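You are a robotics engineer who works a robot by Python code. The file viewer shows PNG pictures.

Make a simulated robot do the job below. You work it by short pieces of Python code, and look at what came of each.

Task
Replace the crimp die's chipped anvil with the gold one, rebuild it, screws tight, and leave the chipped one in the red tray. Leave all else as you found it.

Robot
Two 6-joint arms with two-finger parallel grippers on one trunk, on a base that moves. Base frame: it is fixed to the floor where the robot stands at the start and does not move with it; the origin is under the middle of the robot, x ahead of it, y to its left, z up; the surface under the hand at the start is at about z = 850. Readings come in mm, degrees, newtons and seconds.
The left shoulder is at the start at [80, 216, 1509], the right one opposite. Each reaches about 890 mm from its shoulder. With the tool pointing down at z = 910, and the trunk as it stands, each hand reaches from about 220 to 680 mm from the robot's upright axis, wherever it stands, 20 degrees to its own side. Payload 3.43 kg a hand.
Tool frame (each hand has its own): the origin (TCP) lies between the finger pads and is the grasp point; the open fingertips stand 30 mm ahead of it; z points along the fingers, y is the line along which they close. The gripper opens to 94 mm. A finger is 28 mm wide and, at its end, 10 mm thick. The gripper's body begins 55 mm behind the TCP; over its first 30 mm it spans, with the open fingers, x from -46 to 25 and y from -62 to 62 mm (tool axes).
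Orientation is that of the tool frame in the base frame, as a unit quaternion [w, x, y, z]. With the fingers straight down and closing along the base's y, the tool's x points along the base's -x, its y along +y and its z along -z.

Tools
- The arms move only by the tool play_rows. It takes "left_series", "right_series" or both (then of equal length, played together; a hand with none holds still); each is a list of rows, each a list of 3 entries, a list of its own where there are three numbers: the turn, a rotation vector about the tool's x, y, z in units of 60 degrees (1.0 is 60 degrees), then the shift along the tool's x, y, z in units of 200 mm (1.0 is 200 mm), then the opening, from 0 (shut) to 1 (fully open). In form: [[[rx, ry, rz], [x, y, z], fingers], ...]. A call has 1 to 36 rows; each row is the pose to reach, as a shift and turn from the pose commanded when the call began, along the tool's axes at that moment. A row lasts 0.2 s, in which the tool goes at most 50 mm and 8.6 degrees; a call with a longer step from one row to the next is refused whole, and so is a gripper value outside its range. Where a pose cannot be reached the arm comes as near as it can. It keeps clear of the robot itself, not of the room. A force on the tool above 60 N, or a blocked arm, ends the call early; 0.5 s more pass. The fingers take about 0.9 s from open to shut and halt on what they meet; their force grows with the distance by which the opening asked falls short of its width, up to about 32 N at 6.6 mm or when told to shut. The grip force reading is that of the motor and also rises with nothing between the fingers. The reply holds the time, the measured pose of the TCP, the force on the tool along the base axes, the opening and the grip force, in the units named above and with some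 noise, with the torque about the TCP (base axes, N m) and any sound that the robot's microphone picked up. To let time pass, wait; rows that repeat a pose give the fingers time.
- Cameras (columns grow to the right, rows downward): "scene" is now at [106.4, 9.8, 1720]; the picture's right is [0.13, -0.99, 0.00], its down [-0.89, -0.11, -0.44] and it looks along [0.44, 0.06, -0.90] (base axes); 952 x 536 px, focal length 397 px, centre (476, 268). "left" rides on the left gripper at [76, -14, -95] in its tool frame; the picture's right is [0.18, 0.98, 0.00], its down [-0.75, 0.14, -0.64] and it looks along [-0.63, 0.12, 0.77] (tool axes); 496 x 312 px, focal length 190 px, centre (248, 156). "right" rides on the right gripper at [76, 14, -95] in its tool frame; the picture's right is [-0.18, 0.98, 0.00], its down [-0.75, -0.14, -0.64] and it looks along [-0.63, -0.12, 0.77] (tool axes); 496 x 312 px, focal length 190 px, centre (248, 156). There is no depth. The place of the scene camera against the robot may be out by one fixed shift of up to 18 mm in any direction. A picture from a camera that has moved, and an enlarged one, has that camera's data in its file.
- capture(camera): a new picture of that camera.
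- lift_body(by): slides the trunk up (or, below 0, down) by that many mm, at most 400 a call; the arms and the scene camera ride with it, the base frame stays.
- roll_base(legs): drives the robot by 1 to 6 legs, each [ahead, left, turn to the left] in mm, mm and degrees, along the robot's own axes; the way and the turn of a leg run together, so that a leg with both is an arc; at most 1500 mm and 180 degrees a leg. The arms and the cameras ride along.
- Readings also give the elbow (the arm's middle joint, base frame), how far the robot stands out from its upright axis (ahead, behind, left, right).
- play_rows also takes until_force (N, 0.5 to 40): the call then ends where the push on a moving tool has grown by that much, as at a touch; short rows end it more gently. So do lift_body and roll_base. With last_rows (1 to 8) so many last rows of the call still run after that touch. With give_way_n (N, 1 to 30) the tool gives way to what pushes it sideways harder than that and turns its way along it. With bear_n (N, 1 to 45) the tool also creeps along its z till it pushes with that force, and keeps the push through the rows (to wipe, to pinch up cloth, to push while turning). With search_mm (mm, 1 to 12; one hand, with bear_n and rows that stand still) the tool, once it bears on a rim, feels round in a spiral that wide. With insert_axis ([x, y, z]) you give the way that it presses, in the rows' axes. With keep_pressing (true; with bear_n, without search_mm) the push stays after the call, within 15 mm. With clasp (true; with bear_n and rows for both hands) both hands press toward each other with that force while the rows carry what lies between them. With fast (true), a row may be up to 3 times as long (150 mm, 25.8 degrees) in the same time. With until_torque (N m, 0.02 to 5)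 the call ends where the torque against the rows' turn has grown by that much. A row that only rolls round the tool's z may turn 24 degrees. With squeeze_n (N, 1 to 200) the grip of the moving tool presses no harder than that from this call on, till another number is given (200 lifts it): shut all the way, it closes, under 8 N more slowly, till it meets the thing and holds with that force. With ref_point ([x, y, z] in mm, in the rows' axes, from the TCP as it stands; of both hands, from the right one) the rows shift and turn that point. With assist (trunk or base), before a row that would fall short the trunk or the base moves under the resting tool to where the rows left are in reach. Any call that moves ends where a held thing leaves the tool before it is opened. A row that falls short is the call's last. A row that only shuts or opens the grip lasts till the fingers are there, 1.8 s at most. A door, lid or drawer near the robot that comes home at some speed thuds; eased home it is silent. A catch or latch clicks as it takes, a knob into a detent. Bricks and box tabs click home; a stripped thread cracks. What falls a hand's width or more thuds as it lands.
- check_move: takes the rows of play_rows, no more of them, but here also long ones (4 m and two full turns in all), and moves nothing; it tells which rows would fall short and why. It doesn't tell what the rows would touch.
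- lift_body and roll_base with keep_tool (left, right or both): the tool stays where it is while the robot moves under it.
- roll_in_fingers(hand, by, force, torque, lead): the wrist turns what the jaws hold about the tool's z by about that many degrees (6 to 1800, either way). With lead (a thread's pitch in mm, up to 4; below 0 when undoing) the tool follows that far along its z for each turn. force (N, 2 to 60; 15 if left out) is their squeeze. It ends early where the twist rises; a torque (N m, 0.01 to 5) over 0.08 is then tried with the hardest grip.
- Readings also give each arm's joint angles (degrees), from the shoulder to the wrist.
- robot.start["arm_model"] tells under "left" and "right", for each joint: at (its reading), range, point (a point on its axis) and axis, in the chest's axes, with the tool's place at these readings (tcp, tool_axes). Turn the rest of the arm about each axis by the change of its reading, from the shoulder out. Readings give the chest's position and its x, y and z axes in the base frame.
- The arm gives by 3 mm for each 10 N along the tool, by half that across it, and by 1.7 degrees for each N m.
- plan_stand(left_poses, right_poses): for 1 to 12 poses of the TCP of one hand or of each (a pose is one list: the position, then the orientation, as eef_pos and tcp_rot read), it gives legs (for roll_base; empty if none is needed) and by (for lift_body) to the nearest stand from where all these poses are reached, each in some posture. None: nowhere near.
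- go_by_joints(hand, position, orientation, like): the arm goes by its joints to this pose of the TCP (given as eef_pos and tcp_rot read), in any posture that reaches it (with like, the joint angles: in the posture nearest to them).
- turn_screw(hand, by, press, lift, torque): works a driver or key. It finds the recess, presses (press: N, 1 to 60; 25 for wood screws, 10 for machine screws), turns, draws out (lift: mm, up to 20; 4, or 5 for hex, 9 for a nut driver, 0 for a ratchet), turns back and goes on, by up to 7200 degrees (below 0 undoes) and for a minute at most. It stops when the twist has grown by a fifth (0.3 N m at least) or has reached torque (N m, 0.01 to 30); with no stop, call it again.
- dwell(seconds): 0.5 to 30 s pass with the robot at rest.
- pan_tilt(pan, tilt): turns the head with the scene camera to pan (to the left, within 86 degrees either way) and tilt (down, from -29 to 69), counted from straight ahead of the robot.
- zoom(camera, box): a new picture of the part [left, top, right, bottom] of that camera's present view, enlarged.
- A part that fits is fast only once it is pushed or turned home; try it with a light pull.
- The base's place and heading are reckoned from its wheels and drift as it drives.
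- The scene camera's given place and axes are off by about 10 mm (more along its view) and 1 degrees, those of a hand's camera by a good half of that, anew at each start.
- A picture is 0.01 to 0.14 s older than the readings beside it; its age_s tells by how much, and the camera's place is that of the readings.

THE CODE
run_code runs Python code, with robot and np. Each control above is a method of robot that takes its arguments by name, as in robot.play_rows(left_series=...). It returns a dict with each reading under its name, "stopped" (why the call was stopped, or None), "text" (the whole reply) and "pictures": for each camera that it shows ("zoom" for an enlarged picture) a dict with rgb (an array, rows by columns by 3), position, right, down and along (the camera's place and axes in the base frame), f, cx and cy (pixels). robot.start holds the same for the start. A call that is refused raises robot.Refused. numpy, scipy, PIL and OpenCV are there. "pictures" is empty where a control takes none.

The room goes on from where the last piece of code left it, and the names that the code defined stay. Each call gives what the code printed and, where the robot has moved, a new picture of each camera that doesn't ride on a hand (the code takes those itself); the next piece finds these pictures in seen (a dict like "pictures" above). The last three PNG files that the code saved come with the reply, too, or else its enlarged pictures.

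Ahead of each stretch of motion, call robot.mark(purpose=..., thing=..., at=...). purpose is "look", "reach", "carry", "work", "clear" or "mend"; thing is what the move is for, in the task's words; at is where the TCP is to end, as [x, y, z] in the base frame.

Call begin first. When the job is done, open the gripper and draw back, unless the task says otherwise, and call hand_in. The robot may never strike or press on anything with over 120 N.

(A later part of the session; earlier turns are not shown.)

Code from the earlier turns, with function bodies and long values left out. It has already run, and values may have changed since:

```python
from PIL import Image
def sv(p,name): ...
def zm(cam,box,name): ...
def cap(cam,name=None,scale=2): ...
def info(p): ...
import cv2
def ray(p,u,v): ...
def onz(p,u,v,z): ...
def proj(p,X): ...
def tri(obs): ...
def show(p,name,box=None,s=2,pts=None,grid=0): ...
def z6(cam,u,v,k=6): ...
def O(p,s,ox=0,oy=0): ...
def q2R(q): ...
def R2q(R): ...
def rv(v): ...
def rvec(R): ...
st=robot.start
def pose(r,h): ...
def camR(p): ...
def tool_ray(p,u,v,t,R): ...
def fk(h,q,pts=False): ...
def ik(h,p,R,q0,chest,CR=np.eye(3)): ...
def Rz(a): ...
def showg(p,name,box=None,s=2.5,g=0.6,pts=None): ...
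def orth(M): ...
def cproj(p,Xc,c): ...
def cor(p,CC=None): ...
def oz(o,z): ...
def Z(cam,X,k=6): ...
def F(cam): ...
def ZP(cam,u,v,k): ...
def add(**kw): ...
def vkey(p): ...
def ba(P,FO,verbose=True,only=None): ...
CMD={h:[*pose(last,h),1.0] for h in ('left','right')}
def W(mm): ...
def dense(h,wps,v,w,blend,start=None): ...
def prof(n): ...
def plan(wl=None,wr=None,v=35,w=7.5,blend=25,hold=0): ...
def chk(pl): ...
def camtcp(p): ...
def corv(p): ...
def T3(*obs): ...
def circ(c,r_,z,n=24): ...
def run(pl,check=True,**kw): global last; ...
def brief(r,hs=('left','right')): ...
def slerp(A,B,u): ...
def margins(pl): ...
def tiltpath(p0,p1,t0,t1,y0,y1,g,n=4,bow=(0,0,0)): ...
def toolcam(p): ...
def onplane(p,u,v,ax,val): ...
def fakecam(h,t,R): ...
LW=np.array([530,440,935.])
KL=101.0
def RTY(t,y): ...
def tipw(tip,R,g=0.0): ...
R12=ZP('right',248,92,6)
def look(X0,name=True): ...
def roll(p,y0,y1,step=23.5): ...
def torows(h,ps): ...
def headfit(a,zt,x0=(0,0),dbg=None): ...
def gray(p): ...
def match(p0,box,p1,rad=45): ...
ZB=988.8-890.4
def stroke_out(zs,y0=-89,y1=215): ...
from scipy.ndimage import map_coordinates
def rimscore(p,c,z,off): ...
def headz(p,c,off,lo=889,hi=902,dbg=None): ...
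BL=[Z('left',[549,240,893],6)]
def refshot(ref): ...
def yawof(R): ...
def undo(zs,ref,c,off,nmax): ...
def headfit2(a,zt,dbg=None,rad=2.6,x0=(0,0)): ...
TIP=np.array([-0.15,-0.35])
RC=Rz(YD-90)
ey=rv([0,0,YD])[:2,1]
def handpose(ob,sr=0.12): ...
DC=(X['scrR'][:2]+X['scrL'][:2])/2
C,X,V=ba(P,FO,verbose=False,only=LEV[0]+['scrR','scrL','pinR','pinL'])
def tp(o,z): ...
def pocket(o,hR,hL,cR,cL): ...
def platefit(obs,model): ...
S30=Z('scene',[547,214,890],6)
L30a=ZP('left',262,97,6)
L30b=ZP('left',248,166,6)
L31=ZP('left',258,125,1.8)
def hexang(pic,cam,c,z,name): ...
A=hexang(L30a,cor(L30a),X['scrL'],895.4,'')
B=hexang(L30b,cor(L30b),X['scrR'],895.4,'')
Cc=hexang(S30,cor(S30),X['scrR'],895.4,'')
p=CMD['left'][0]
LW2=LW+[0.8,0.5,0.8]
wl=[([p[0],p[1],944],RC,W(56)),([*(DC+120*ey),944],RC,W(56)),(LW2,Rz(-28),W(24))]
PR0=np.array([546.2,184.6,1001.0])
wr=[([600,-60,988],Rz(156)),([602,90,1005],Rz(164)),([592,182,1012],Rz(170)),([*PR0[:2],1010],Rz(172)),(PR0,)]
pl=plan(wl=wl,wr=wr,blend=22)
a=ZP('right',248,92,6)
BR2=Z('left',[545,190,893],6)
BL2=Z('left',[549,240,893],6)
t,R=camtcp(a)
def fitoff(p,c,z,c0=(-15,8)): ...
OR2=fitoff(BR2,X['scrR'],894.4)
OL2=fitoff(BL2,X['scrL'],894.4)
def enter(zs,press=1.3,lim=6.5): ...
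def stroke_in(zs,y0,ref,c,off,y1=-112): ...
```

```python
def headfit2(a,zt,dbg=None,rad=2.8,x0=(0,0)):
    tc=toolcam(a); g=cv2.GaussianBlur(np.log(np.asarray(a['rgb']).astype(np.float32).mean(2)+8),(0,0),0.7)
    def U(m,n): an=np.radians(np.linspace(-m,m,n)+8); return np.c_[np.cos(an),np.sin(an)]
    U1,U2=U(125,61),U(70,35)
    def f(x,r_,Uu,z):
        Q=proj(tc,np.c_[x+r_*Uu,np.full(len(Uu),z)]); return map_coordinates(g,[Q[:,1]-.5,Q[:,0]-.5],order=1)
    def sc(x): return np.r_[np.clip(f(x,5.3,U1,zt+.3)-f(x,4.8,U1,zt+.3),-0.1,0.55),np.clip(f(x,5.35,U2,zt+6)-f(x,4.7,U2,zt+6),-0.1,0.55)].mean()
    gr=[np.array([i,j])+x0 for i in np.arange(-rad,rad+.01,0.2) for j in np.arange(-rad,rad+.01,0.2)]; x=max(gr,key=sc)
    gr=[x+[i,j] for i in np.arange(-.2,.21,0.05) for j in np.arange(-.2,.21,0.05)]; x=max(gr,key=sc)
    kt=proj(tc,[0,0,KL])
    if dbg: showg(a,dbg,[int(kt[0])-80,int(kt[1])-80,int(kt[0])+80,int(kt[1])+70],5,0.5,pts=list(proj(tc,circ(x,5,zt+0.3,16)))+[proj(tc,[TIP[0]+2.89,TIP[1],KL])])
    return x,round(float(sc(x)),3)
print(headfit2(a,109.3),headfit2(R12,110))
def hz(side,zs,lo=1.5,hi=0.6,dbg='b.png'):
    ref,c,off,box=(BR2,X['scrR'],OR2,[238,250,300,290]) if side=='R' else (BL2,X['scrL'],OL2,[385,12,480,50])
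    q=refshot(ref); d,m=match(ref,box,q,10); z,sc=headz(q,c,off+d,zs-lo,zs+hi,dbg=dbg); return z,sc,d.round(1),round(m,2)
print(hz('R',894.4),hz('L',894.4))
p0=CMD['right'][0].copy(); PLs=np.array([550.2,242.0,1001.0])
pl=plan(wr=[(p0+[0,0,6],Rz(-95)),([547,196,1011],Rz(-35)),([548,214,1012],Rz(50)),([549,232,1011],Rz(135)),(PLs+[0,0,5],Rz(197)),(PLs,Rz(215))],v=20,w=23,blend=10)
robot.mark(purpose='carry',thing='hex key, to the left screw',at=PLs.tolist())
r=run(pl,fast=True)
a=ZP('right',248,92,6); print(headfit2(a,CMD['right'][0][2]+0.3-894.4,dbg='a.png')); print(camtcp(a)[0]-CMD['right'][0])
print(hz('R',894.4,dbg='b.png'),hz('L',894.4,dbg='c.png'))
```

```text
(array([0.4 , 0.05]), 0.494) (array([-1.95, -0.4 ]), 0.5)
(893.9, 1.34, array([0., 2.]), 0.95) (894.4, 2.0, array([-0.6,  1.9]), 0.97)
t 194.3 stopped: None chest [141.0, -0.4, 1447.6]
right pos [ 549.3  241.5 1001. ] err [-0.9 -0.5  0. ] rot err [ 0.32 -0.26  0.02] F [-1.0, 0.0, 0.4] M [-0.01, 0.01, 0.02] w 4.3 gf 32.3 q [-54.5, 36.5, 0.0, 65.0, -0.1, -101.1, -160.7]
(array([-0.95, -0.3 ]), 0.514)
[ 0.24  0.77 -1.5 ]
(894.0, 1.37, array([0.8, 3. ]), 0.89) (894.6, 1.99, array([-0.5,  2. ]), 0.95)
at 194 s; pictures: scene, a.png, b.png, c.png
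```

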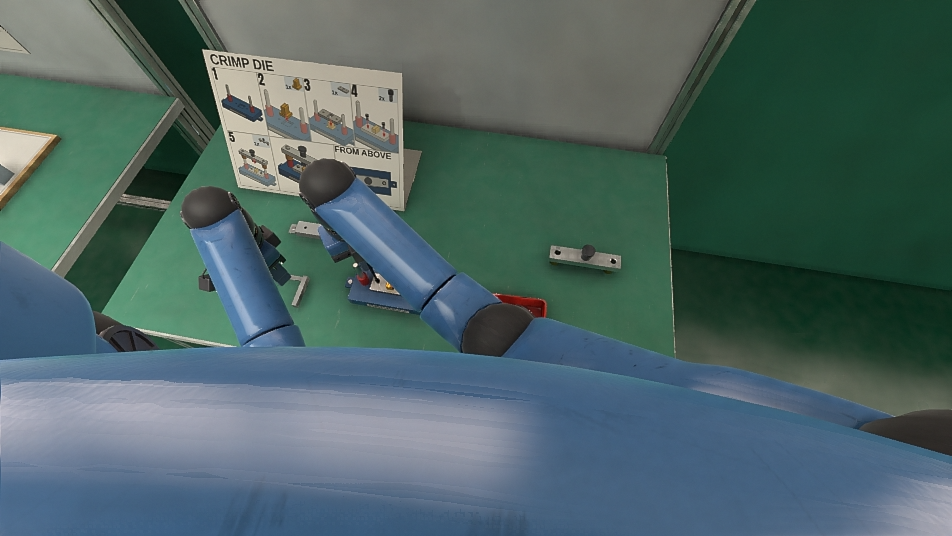

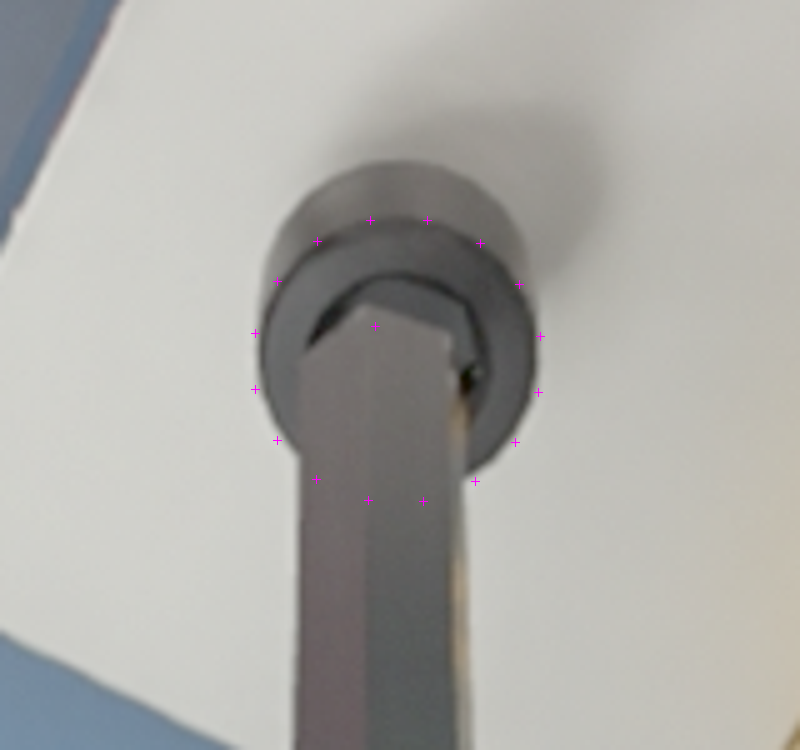

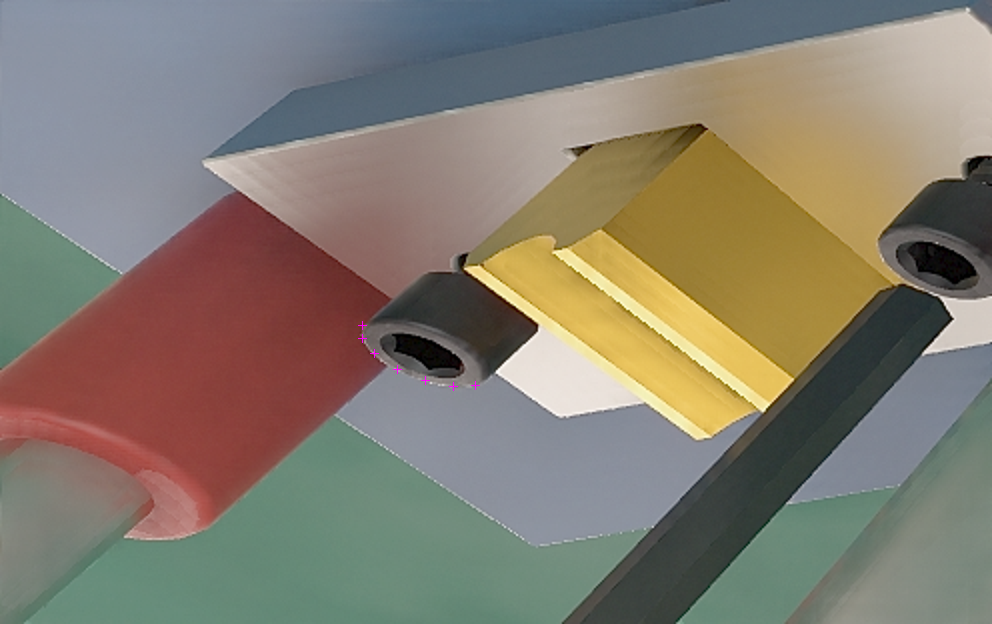

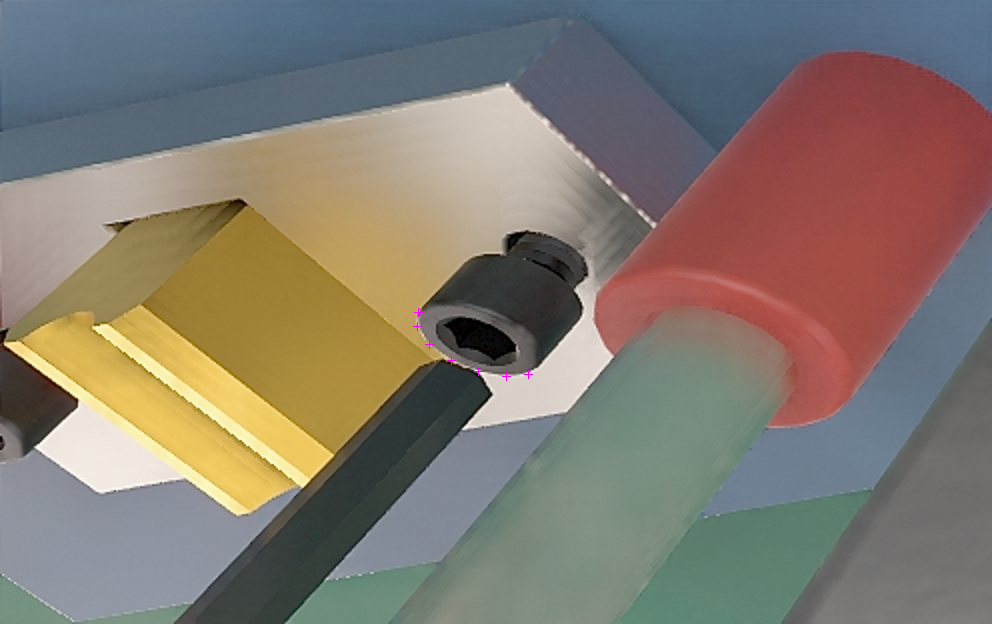

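```python
TIP=np.array([0.65,-0.5]); CMD['right'][0]=CMD['right'][0]+[0,0,-1.3]
def stroke_in(side,zs,y0,y1=-112):
    q=enter(zs,2.3,7.5)
    if q is None: print('no entry'); return None
    r=run({'right':roll(q,y0,y1)},until_torque=0.15)
    if r['stopped']: return None
    up=q+[0,0,9.5]
    r=run({'right':[[q+[0,0,5],Rz(y1),0.0],[up,Rz(y1),0.0]]+roll(up,y1,192)})
    m=hz(side,zs); ex=zs-(y0-y1-4)/360; print('>>> head z',m,'expected',ex); return m[0],ex
robot.mark(purpose='work',thing='left screw',at=[550,242,990])
zl=894.4; y0=215; HL=[]
for i in range(2):
    o=stroke_in('L',zl,y0)
    if o is None: break
    HL.append(o); zl=(o[0]+o[1])/2; y0=192
print(HL)
a=ZP('right',248,92,6); print(headfit2(a,CMD['right'][0][2]+0.3-zl,dbg='a.png')); print(camtcp(a)[0]-CMD['right'][0])
```

```text
head [-0.5 -0.2] 0.502 shift [-0.77 -0.91]
t 195.0 stopped: None chest [140.9, -0.4, 1447.7]
right pos [549.4 240.5 992.9] err [-0.03 -0.59  2.4 ] rot err [ 0.5  -0.44 -0.2 ] F [0.9, -0.4, 2.5] M [0.05, -0.12, -0.03] w 4.3 gf 32.2 q [-54.5, 35.7, 0.0, 64.8, -0.1, -99.9, -160.5]
t 198.4 stopped: None chest [141.2, -0.1, 1447.6]
right pos [547.7 239.4 991.9] err [-1.73 -1.69  1.4 ] rot err [ 0.35 -0.32  0.08] F [1.5, 2.2, 0.9] M [0.22, -0.14, -0.02] w 4.3 gf 32.0 q [-54.6, 35.8, 0.0, 64.5, -0.1, -99.8, 166.3]
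t 202.1 stopped: None chest [140.9, -0.5, 1447.6]
right pos [ 548.3  240.3 1001.2] err [-1.13 -0.79  1.2 ] rot err [ 0.01 -0.11  0.05] F [-0.5, 0.1, -0.3] M [-0.01, -0.01, 0.0] w 4.3 gf 32.5 q [-54.6, 36.3, 0.0, 65.3, 0.0, -101.5, -137.6]
>>> head z (893.4, 2.0, array([-0.2,  2.1]), 0.96) expected 893.5027777777777
  head [ 1.55 -0.5 ] 0.495 shift [0.88 0.19]
t 203.0 stopped: None chest [140.7, -0.2, 1447.6]
right pos [549.4 241.6 991. ] err [-0.91  0.32  1.45] rot err [ 0.24 -0.09 -0.07] F [-0.4, 0.3, 3.1] M [0.07, 0.04, 0.01] w 4.3 gf 32.0 q [-54.4, 36.2, 0.0, 63.8, 0.1, -99.8, -137.7]
t 206.3 stopped: None chest [141.1, -1.1, 1449.8]
right pos [549.2 241.6 990.5] err [-1.11  0.32  0.95] rot err [ 0.54  0.23 -0.02] F [-0.5, 0.2, 0.7] M [0.13, 0.05, 0.03] w 4.3 gf 31.8 q [-54.2, 36.2, 0.0, 63.6, 0.4, -99.6, 166.1]
t 210.0 stopped: None chest [141.3, -1.5, 1449.8]
right pos [ 551.5  240.2 1000.3] err [ 1.19 -1.08  1.25] rot err [0.33 0.15 0.17] F [-0.6, -0.2, -1.2] M [-0.01, -0.02, 0.0] w 4.3 gf 31.7 q [-54.2, 36.4, 0.0, 65.0, 0.4, -101.1, -138.0]
>>> head z (892.55, 2.0, array([-0.9,  2.2]), 0.95) expected 892.6180555555555
[(893.4, 893.5027777777777), (892.55, 892.6180555555555)]
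(array([-0.25, -1.2 ]), 0.494)
[1.06 0.06 0.96]
at 210 s; pictures: scene, b.png, a.png
```

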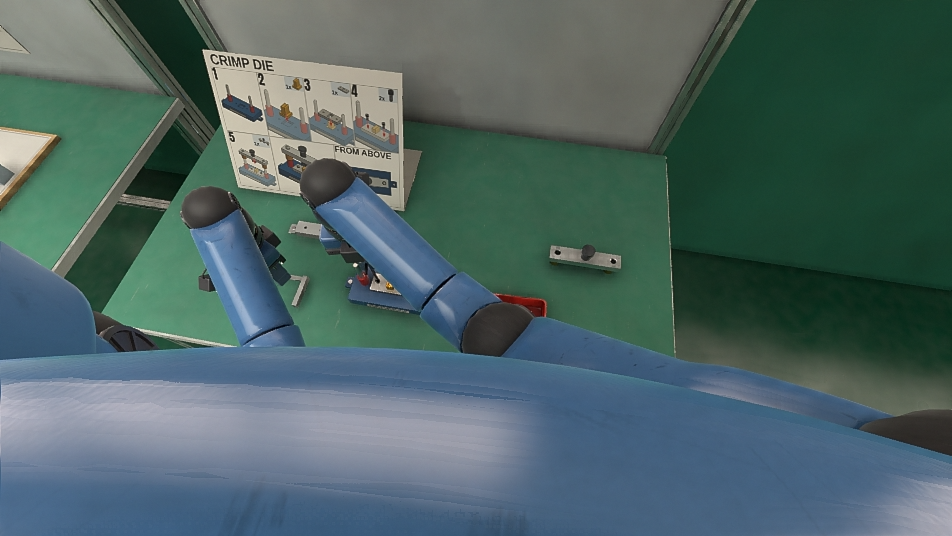

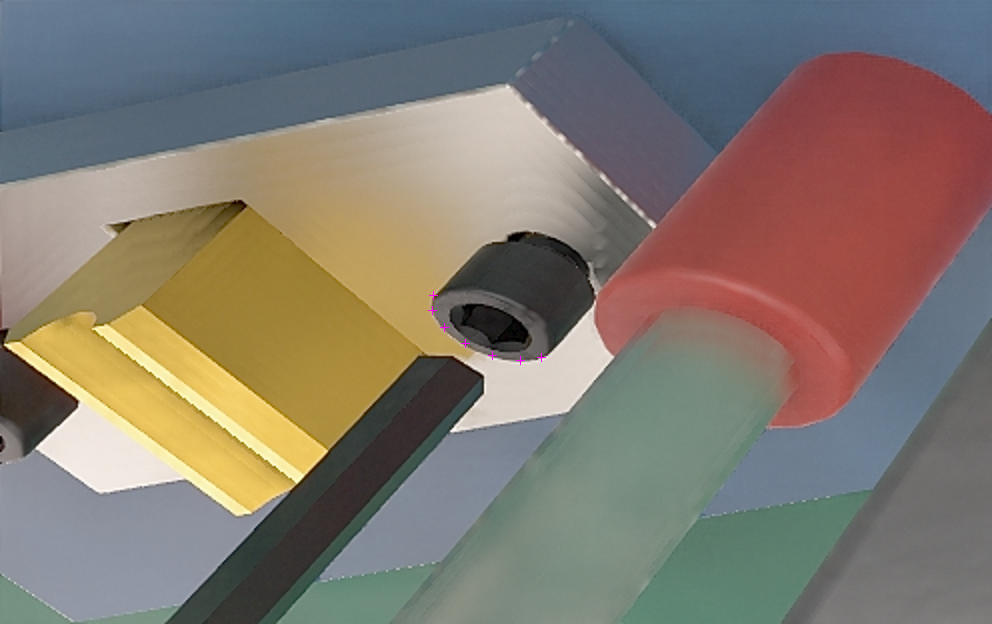

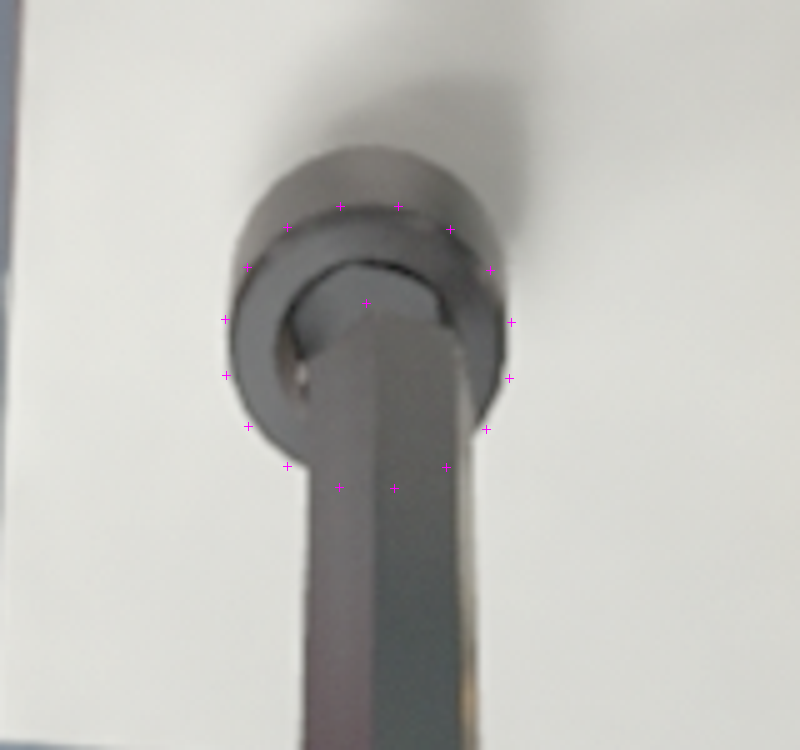

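```python
TIP=np.array([0.45,-0.25]); CMD['right'][0]=CMD['right'][0]+[0,0,0.7]
o=stroke_in('L',zl,192); print(o); zl=(o[0]+o[1])/2
# head top against the red spacer, now and when it was seated at the start
q=refshot(BL2)
d0,m0=match(BL[0],[395,14,490,60],q,25); print('shift',d0,m0)
qq=dict(q)
for k in ('position','right','down','along','cx','cy','f'): qq[k]=BL[0][k]
print('old scale',headz(qq,X['scrL'],fitoff(BL[0],X['scrL'],890.4,(1,10))+d0,889.5,893))
a=ZP('right',248,92,6); print(headfit2(a,CMD['right'][0][2]+0.3-zl,dbg='a.png')); print(camtcp(a)[0]-CMD['right'][0])
```

```text
head [-0.55 -1.25] 0.498 shift [-1.19  0.77]
t 210.8 stopped: None chest [140.2, -1.5, 1448.9]
right pos [549.1 241.3 991.2] err [-0.02 -0.75  2.52] rot err [ 0.14 -0.22  0.06] F [1.7, -0.9, 5.5] M [-0.04, -0.13, 0.0] w 4.3 gf 32.0 q [-54.6, 36.2, 0.0, 63.6, -0.1, -99.4, -137.7]
t 214.0 stopped: None chest [140.5, -1.0, 1448.8]
right pos [549.6 242.5 990.1] err [0.48 0.45 1.42] rot err [ 0.29 -0.22  0.08] F [2.3, 0.7, 4.2] M [0.02, -0.19, 0.02] w 4.3 gf 31.9 q [-54.6, 36.3, 0.0, 63.4, 0.0, -99.4, 166.3]
t 217.7 stopped: None chest [141.2, -1.8, 1447.8]
right pos [547.5 242.1 998.3] err [-1.62  0.05  0.12] rot err [0.44 0.16 0.29] F [0.5, -0.3, 0.1] M [0.03, 0.0, 0.01] w 4.3 gf 32.3 q [-54.5, 36.2, 0.0, 65.1, 0.4, -101.1, -137.8]
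>>> head z (891.78, 2.0, array([-0.4,  2.1]), 0.96) expected 891.7506944444443
(891.78, 891.7506944444443)
shift [-15.01   1.03] 0.9265472292900085
old scale (892.0, 2.0)
(array([ 0.75, -0.25]), 0.505)
[-2.03  0.37  0.47]
at 218 s; pictures: scene, b.png, a.png
```

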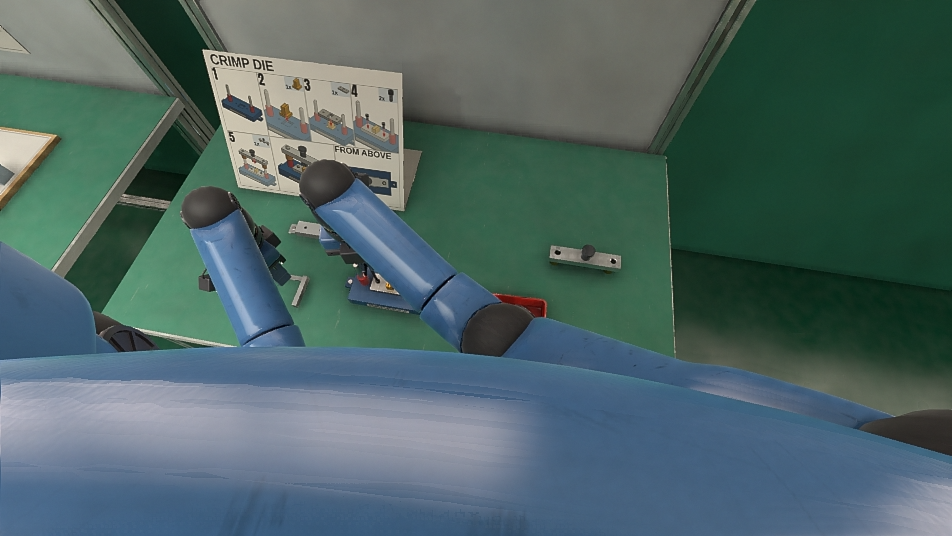

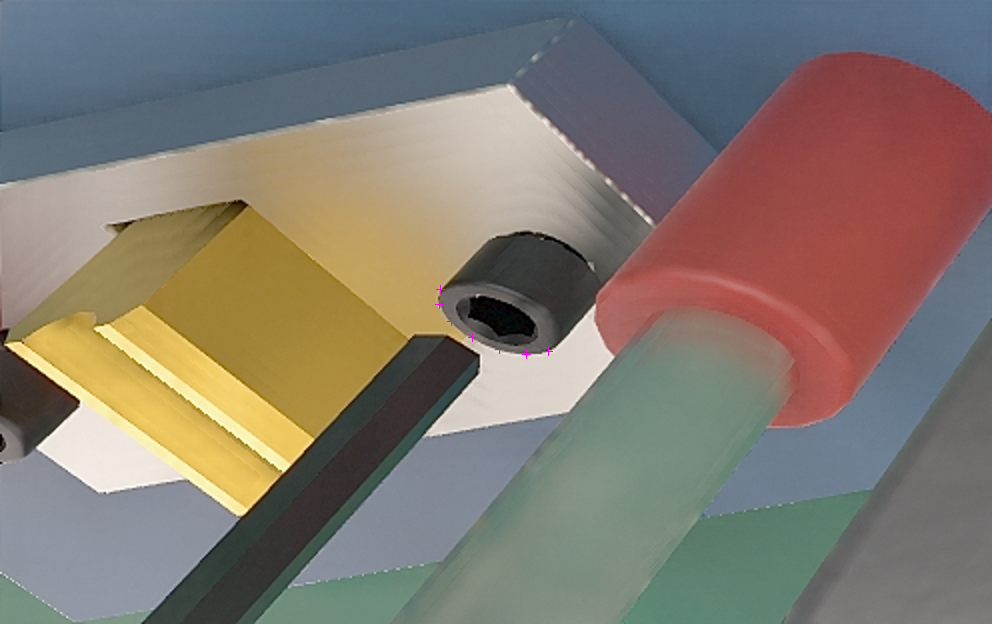

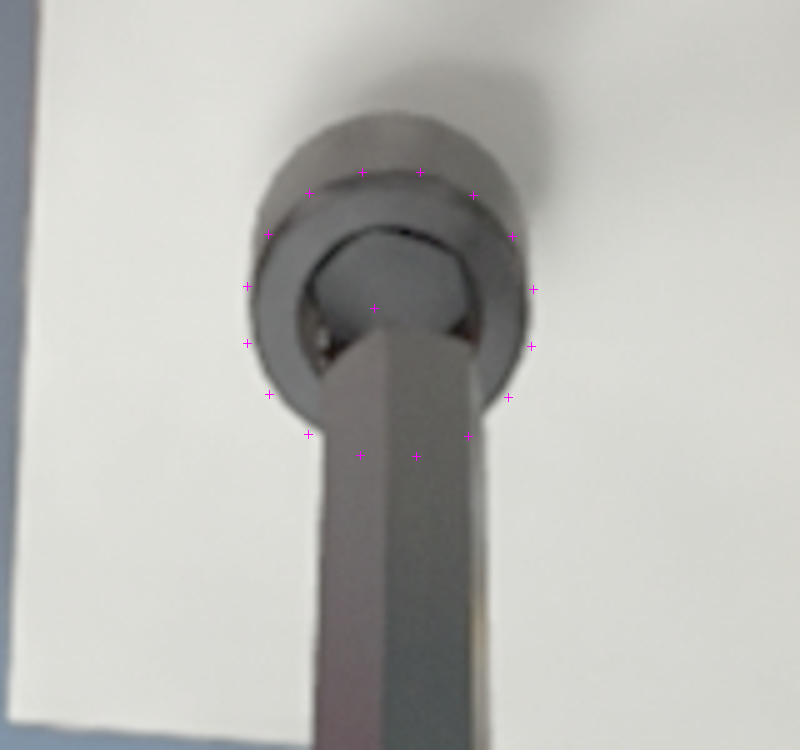

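```python
TIP=np.array([-0.1,0.05])
o=stroke_in('L',zl,192); print(o); zl=(o[0]+o[1])/2
def oldscale():
    q=refshot(BL2); d0,m0=match(BL[0],[395,14,490,60],q,25); qq=dict(q)
    for k in ('position','right','down','along','cx','cy','f'): qq[k]=BL[0][k]
    return headz(qq,X['scrL'],fitoff(BL[0],X['scrL'],890.4,(1,10))+d0,889.5,892.5)
print('old scale',oldscale())
a=ZP('right',248,92,6); print(headfit2(a,CMD['right'][0][2]+0.3-zl,dbg='a.png')); print(camtcp(a)[0]-CMD['right'][0])
```

```text
head [ 0.75 -0.25] 0.504 shift [0.77 0.47]
t 218.6 stopped: None chest [141.3, -1.9, 1449.9]
right pos [549.9 243.4 990.9] err [0.01 0.88 3.03] rot err [ 0.13 -0.1   0.17] F [0.9, -1.2, 4.8] M [0.01, -0.05, 0.01] w 4.3 gf 32.0 q [-54.5, 36.4, 0.0, 63.1, 0.0, -99.2, -137.7]
t 221.8 stopped: None chest [141.4, -1.4, 1449.8]
right pos [549.9 241.5 988.9] err [ 0.01 -1.02  1.03] rot err [ 0.1   0.06 -0.02] F [1.3, -0.4, 3.6] M [-0.03, -0.1, -0.02] w 4.3 gf 32.1 q [-54.5, 36.5, 0.0, 62.7, 0.0, -99.2, 166.2]
t 225.5 stopped: None chest [140.7, -1.5, 1447.9]
right pos [550.5 241.2 999.1] err [ 0.61 -1.32  1.73] rot err [-0.01  0.11  0.17] F [0.0, -0.7, 0.1] M [-0.01, -0.01, 0.02] w 4.3 gf 32.2 q [-54.4, 36.7, 0.0, 64.1, 0.1, -100.8, -137.9]
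>>> head z (890.87, 2.0, array([-0.3,  2.1]), 0.96) expected 890.9320138888887
(890.87, 890.9320138888887)
old scale (891.2, 2.0)
(array([-0.2,  0.1]), 0.504)
[-0.67  1.46  1.21]
at 225 s; pictures: scene, b.png, a.png
```

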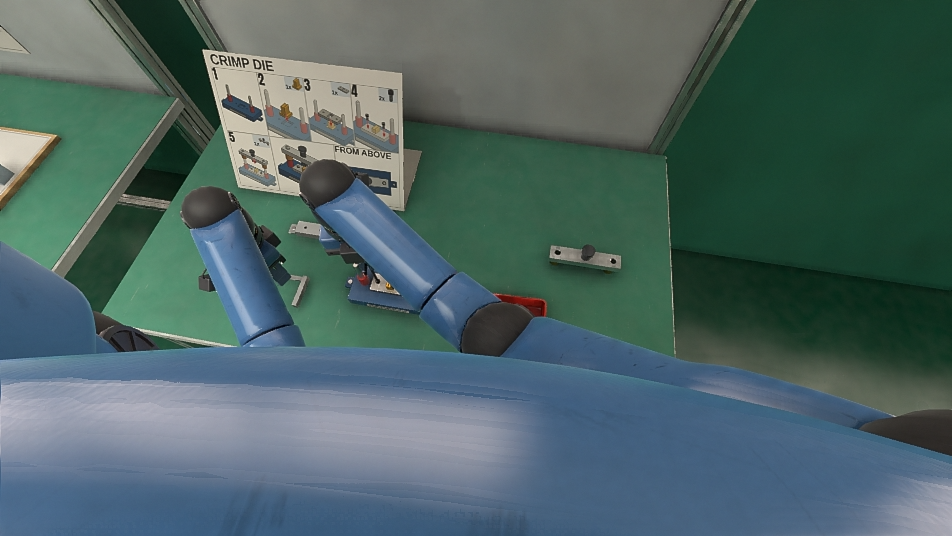

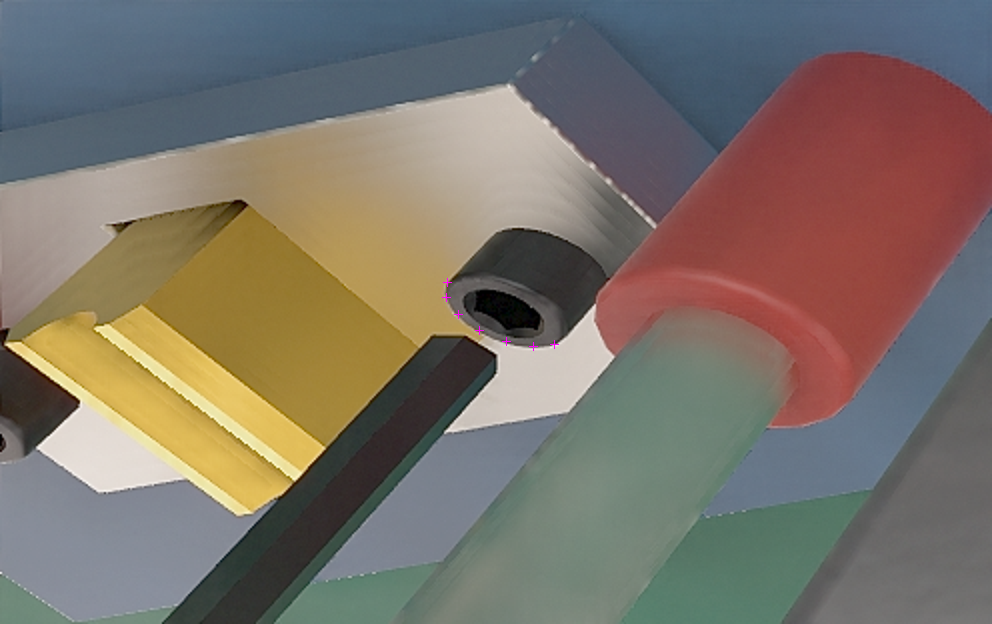

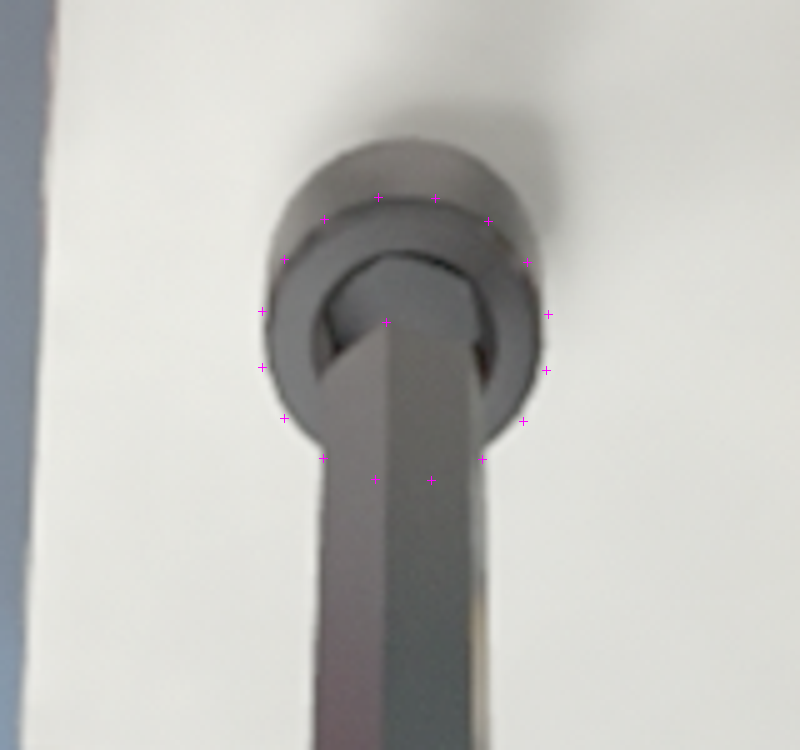

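```python
q=enter(zl,2.8,9)
if q is not None:
    ys=list(np.linspace(192,90,8)[1:])+list(np.linspace(90,-112,30)[1:])
    r=run({'right':[[q,Rz(y),0.0] for y in ys]},until_torque=0.15)
    print('yaw',yawof(CMD['right'][1]),yawof(pose(r,'right')[1]))
a=ZP('right',248,112,3.5); showg(a,'a.png',g=0.6,s=2); print(hz('L',zl))
```

```text
head [-0.2  0.1] 0.504 shift [-0.09 -0.07]
t 226.3 stopped: None chest [140.6, -1.7, 1448.0]
right pos [549.5 242.7 987.8] err [-0.31  0.25  1.3 ] rot err [ 0.25 -0.2   0.06] F [0.7, 0.5, 3.2] M [-0.02, -0.08, 0.02] w 4.3 gf 32.1 q [-54.5, 36.5, 0.0, 62.8, 0.0, -99.2, -137.8]
resync from [549.81 242.45 986.5 ]
t 232.4 stopped: stopped in row 28 (right hand): the torque grew by the amount asked; the commanded pose is now the measured one chest [140.6, -1.5, 1447.8]
right pos [549.1 241.4 988.9] err [-0.24 -1.6   0.92] rot err [-0.06 -0.13  0.14] F [-0.4, 0.0, 0.8] M [-0.04, 0.02, 0.04] w 4.3 gf 32.0 q [-54.6, 36.6, 0.0, 62.6, -0.3, -99.1, 101.2]
yaw -46.91440898574678 -46.77318580025706
(890.3, 1.3, array([-0.1,  2.1]), 0.95)
at 232 s; pictures: scene, a.png, b.png
```

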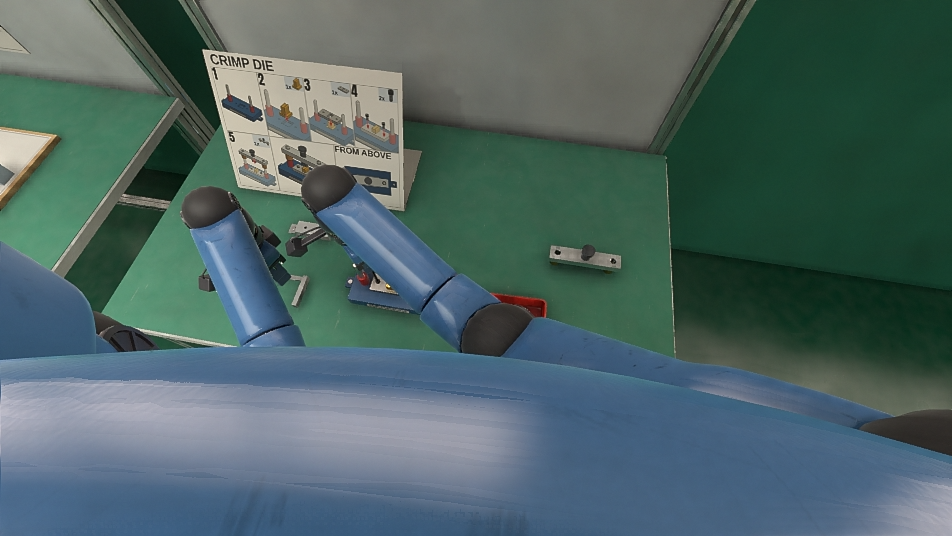

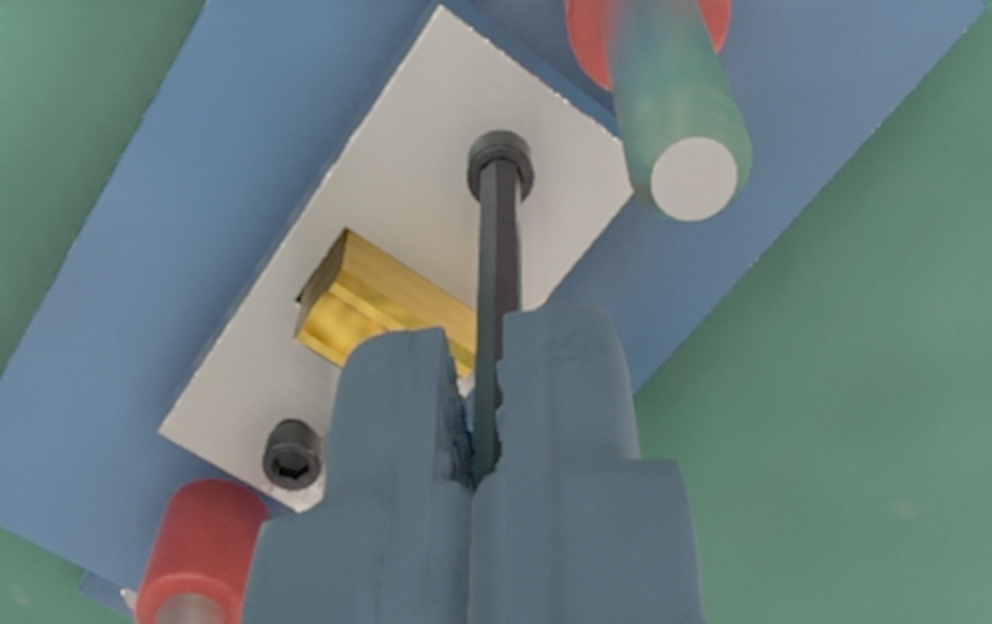

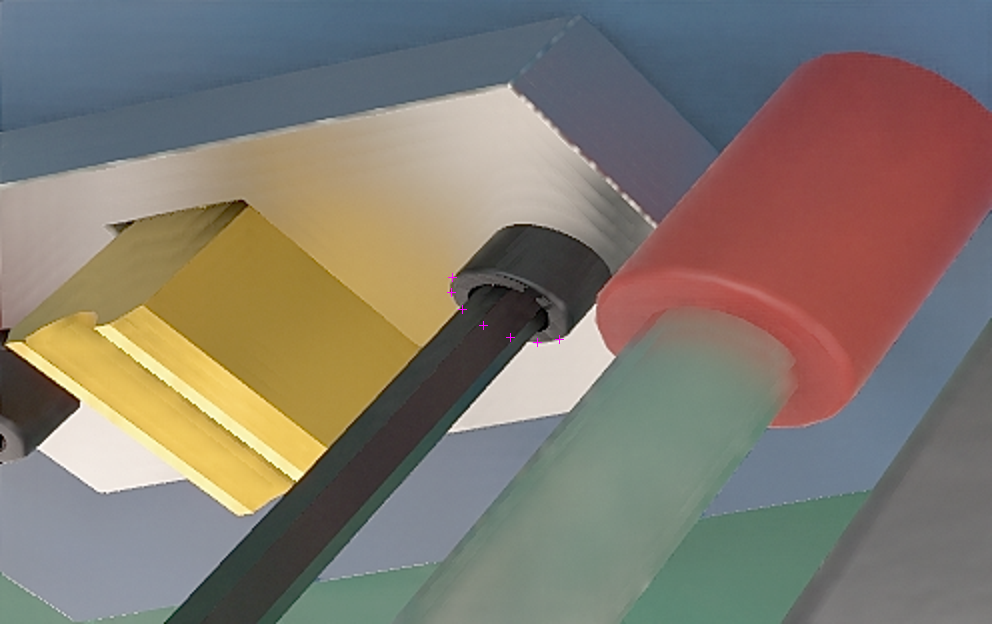

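```python
def snug(target=0.35,step=3,nmax=12):
    p,R,_=CMD['right']; y=yawof(R); p=p+[0,0,-1.8]; R0s=R
    for i in range(1,nmax+1):
        r=robot.play_rows(right_series=torows('right',[[p,rv([0,0,-step*i])@R0s,0.0]])); CMD['right']=[p,rv([0,0,-step*i])@R0s,0.0]
        ex={k:v for k,v in r.items() if k not in st and 'joints allow' not in k}
        print(round(y-step*i,1),round(yawof(pose(r,'right')[1]),1),'M',r['right_moment'],'F',r['right_contact_force'],'w',r['right_grip_width'],r['stopped'],ex)
        if r['stopped'] or r['right_moment'][2]>=target or r['right_grip_width']>5.6: break
    return r
robot.mark(purpose='work',thing='left screw',at=CMD['right'][0].tolist())
last=snug()
a=ZP('right',248,112,3.5); showg(a,'a.png',g=0.6,s=2); print(hz('L',zl))
```

```text
-49.9 -49.6 M [-0.11, 0.06, 0.14] F [-1.3, -0.7, 3.8] w 4.3 None {}
-52.9 -52.8 M [-0.06, 0.04, 0.19] F [-1.4, -1.0, 5.9] w 4.2 None {}
-55.9 -55.4 M [-0.12, 0.06, 0.22] F [-0.5, -1.5, 6.5] w 4.2 None {}
-58.9 -58.4 M [-0.19, 0.02, 0.25] F [-1.4, -1.0, 5.2] w 4.2 None {}
-61.9 -61.6 M [-0.1, 0.01, 0.3] F [0.1, -0.8, 3.3] w 4.2 None {}
-64.9 -64.6 M [-0.09, 0.07, 0.27] F [-0.6, -1.0, 5.0] w 4.3 None {}
-67.9 -67.4 M [-0.06, 0.01, 0.31] F [-1.0, -0.2, 4.0] w 4.3 None {}
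-70.9 -70.2 M [-0.06, 0.07, 0.36] F [0.3, -0.6, 3.3] w 4.3 None {}
(890.5, 1.39, array([1.6, 2. ]), 0.96)
at 236 s; pictures: scene, a.png, b.png
```

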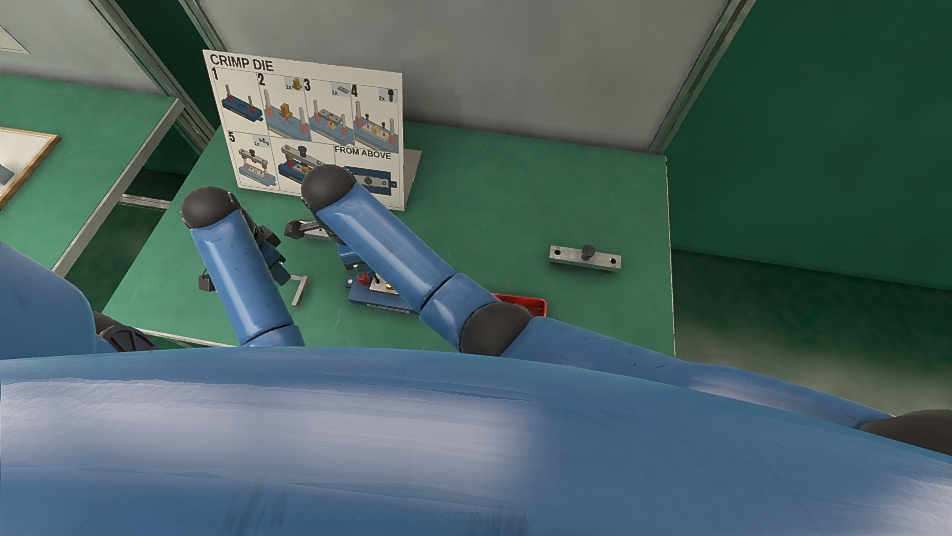

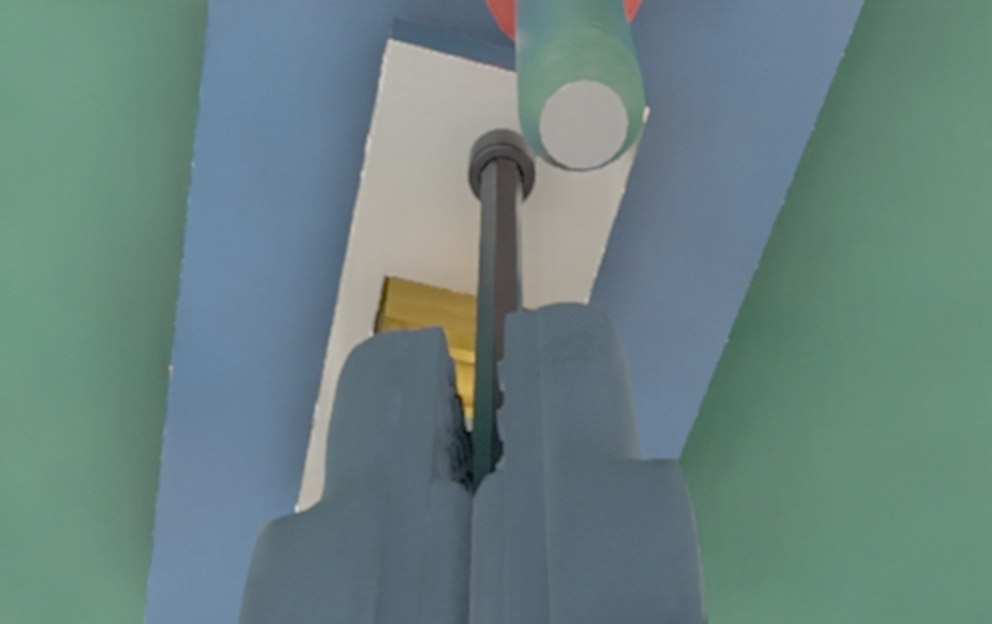

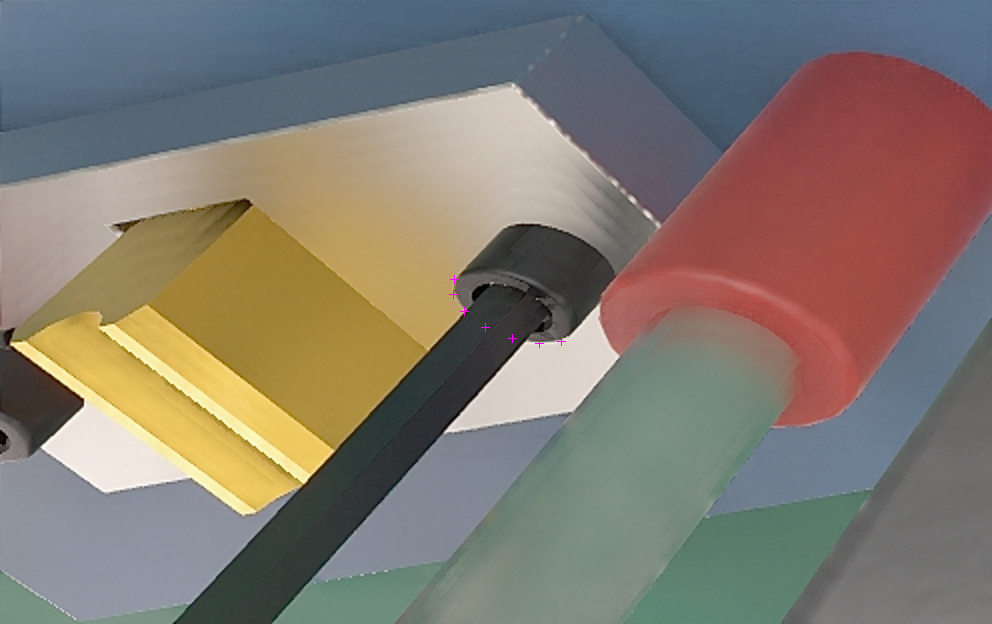

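```python
def snug(target=0.35,step=3,nmax=12,dz=0):
    p,R,_=CMD['right']; y=yawof(R); p=p+[0,0,dz]; R0s=R
    for i in range(1,nmax+1):
        r=robot.play_rows(right_series=torows('right',[[p,rv([0,0,-step*i])@R0s,0.0]])); CMD['right']=[p,rv([0,0,-step*i])@R0s,0.0]
        ex={k:v for k,v in r.items() if k not in st and 'joints allow' not in k}
        print(round(y-step*i,1),round(yawof(pose(r,'right')[1]),1),'M',r['right_moment'],'F',r['right_contact_force'],'w',r['right_grip_width'],r['stopped'],ex)
        if r['stopped'] or ex or r['right_moment'][2]>=target or r['right_grip_width']>5.0: break
    return r
last=snug(0.62,5,8)
a=ZP('right',248,112,3.5); showg(a,'a.png',g=0.6,s=2); print(hz('L',zl))
```

```text
-75.9 -74.9 M [-0.08, 0.04, 0.39] F [0.2, -0.8, 1.6] w 4.4 None {}
-80.9 -80.0 M [-0.13, 0.1, 0.42] F [0.7, 0.2, 2.6] w 4.8 None {}
-85.9 -84.7 M [-0.16, 0.17, 0.48] F [0.2, 0.2, 3.2] w 5.3 None {}
(890.3, 1.34, array([2. , 1.9]), 0.96)
at 238 s; pictures: scene, a.png, b.png
```

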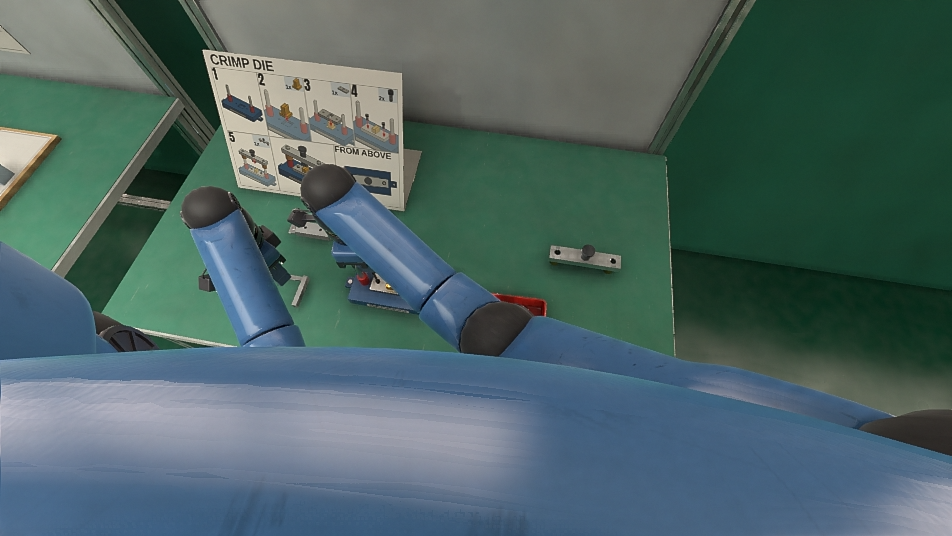

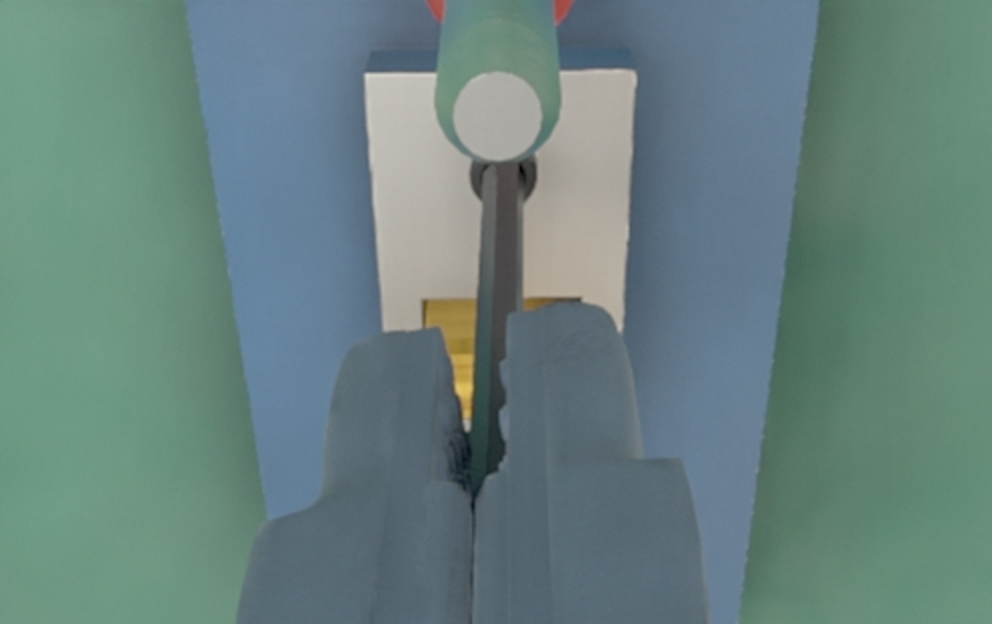

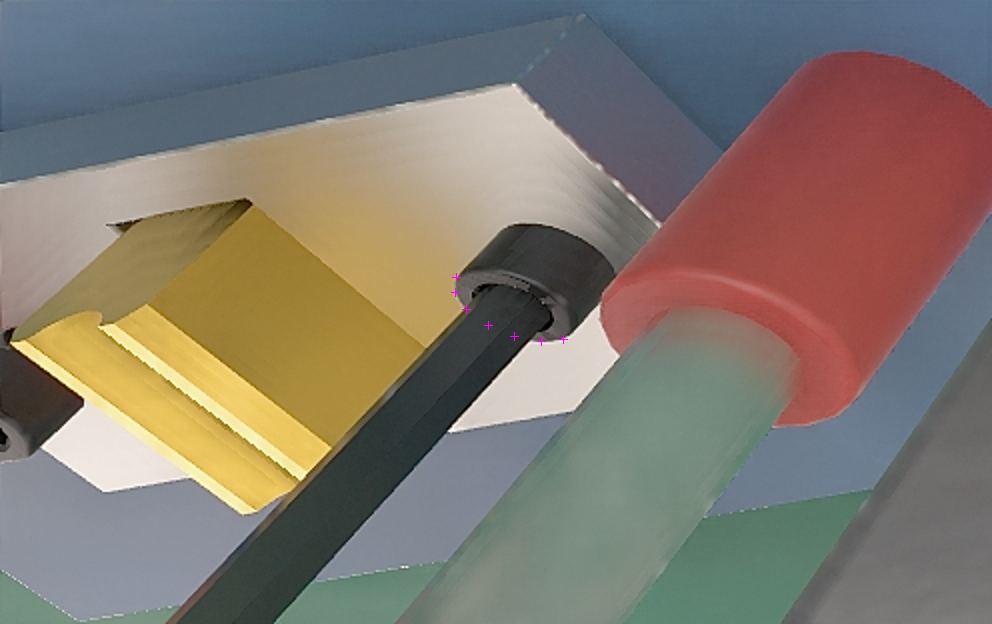

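```python
p,R,_=CMD['right']
robot.mark(purpose='clear',thing='left screw',at=(p+[0,0,10]).tolist())
r=run({'right':[[p,rv([0,0,6])@R,0.0],[p+[0,0,1],rv([0,0,12])@R,0.0]]},check=False)
if abs(r['right_moment'][2])<0.12:
    R=CMD['right'][1]; r=run({'right':[[p+[0,0,6],R,0.0],[p+[0,0,13],R,0.0]]},check=False)
a=ZP('right',248,92,6); print(headfit2(a,CMD['right'][0][2]+0.3-890.3,dbg='a.png')); print(hz('L',zl))
q=refshot(BL2); cam=cor(q); cam['cx']+=OL2[0]+1.5; cam['cy']+=OL2[1]+2
q2=refshot(BR2); cam2=cor(q2); cam2['cx']+=OR2[0]+1.5; cam2['cy']+=OR2[1]+2
Image.fromarray(np.hstack([hexang(q,cam,X['scrL'],890.3,''),hexang(a,cor(a),X['scrL'],891,''),hexang(q2,cam2,X['scrR'],893.8,'')])).save('c.png')
```

```text
t 238.5 stopped: None chest [141.1, -1.2, 1448.6]
right pos [550.4 242.8 988.8] err [ 1.06 -0.2   1.62] rot err [-0.25 -0.02 -0.24] F [-0.9, -0.9, 3.4] M [-0.03, 0.1, -0.02] w 4.6 gf 31.9 q [-54.6, 37.0, 0.0, 61.8, -0.3, -99.1, 128.6]
t 239.3 stopped: None chest [141.3, -1.1, 1448.6]
right pos [549.5 243.4 999. ] err [ 0.16  0.4  -0.18] rot err [-0.16 -0.09 -0.24] F [-0.5, 0.0, 0.7] M [-0.05, 0.02, 0.04] w 4.1 gf 32.5 q [-54.6, 37.0, 0.0, 63.9, -0.4, -101.0, 128.6]
(array([-0.3 , -0.85]), 0.427)
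(890.2, 2.0, array([0.8, 1.8]), 0.96)
at 239 s; pictures: scene, a.png, b.png, c.png
```

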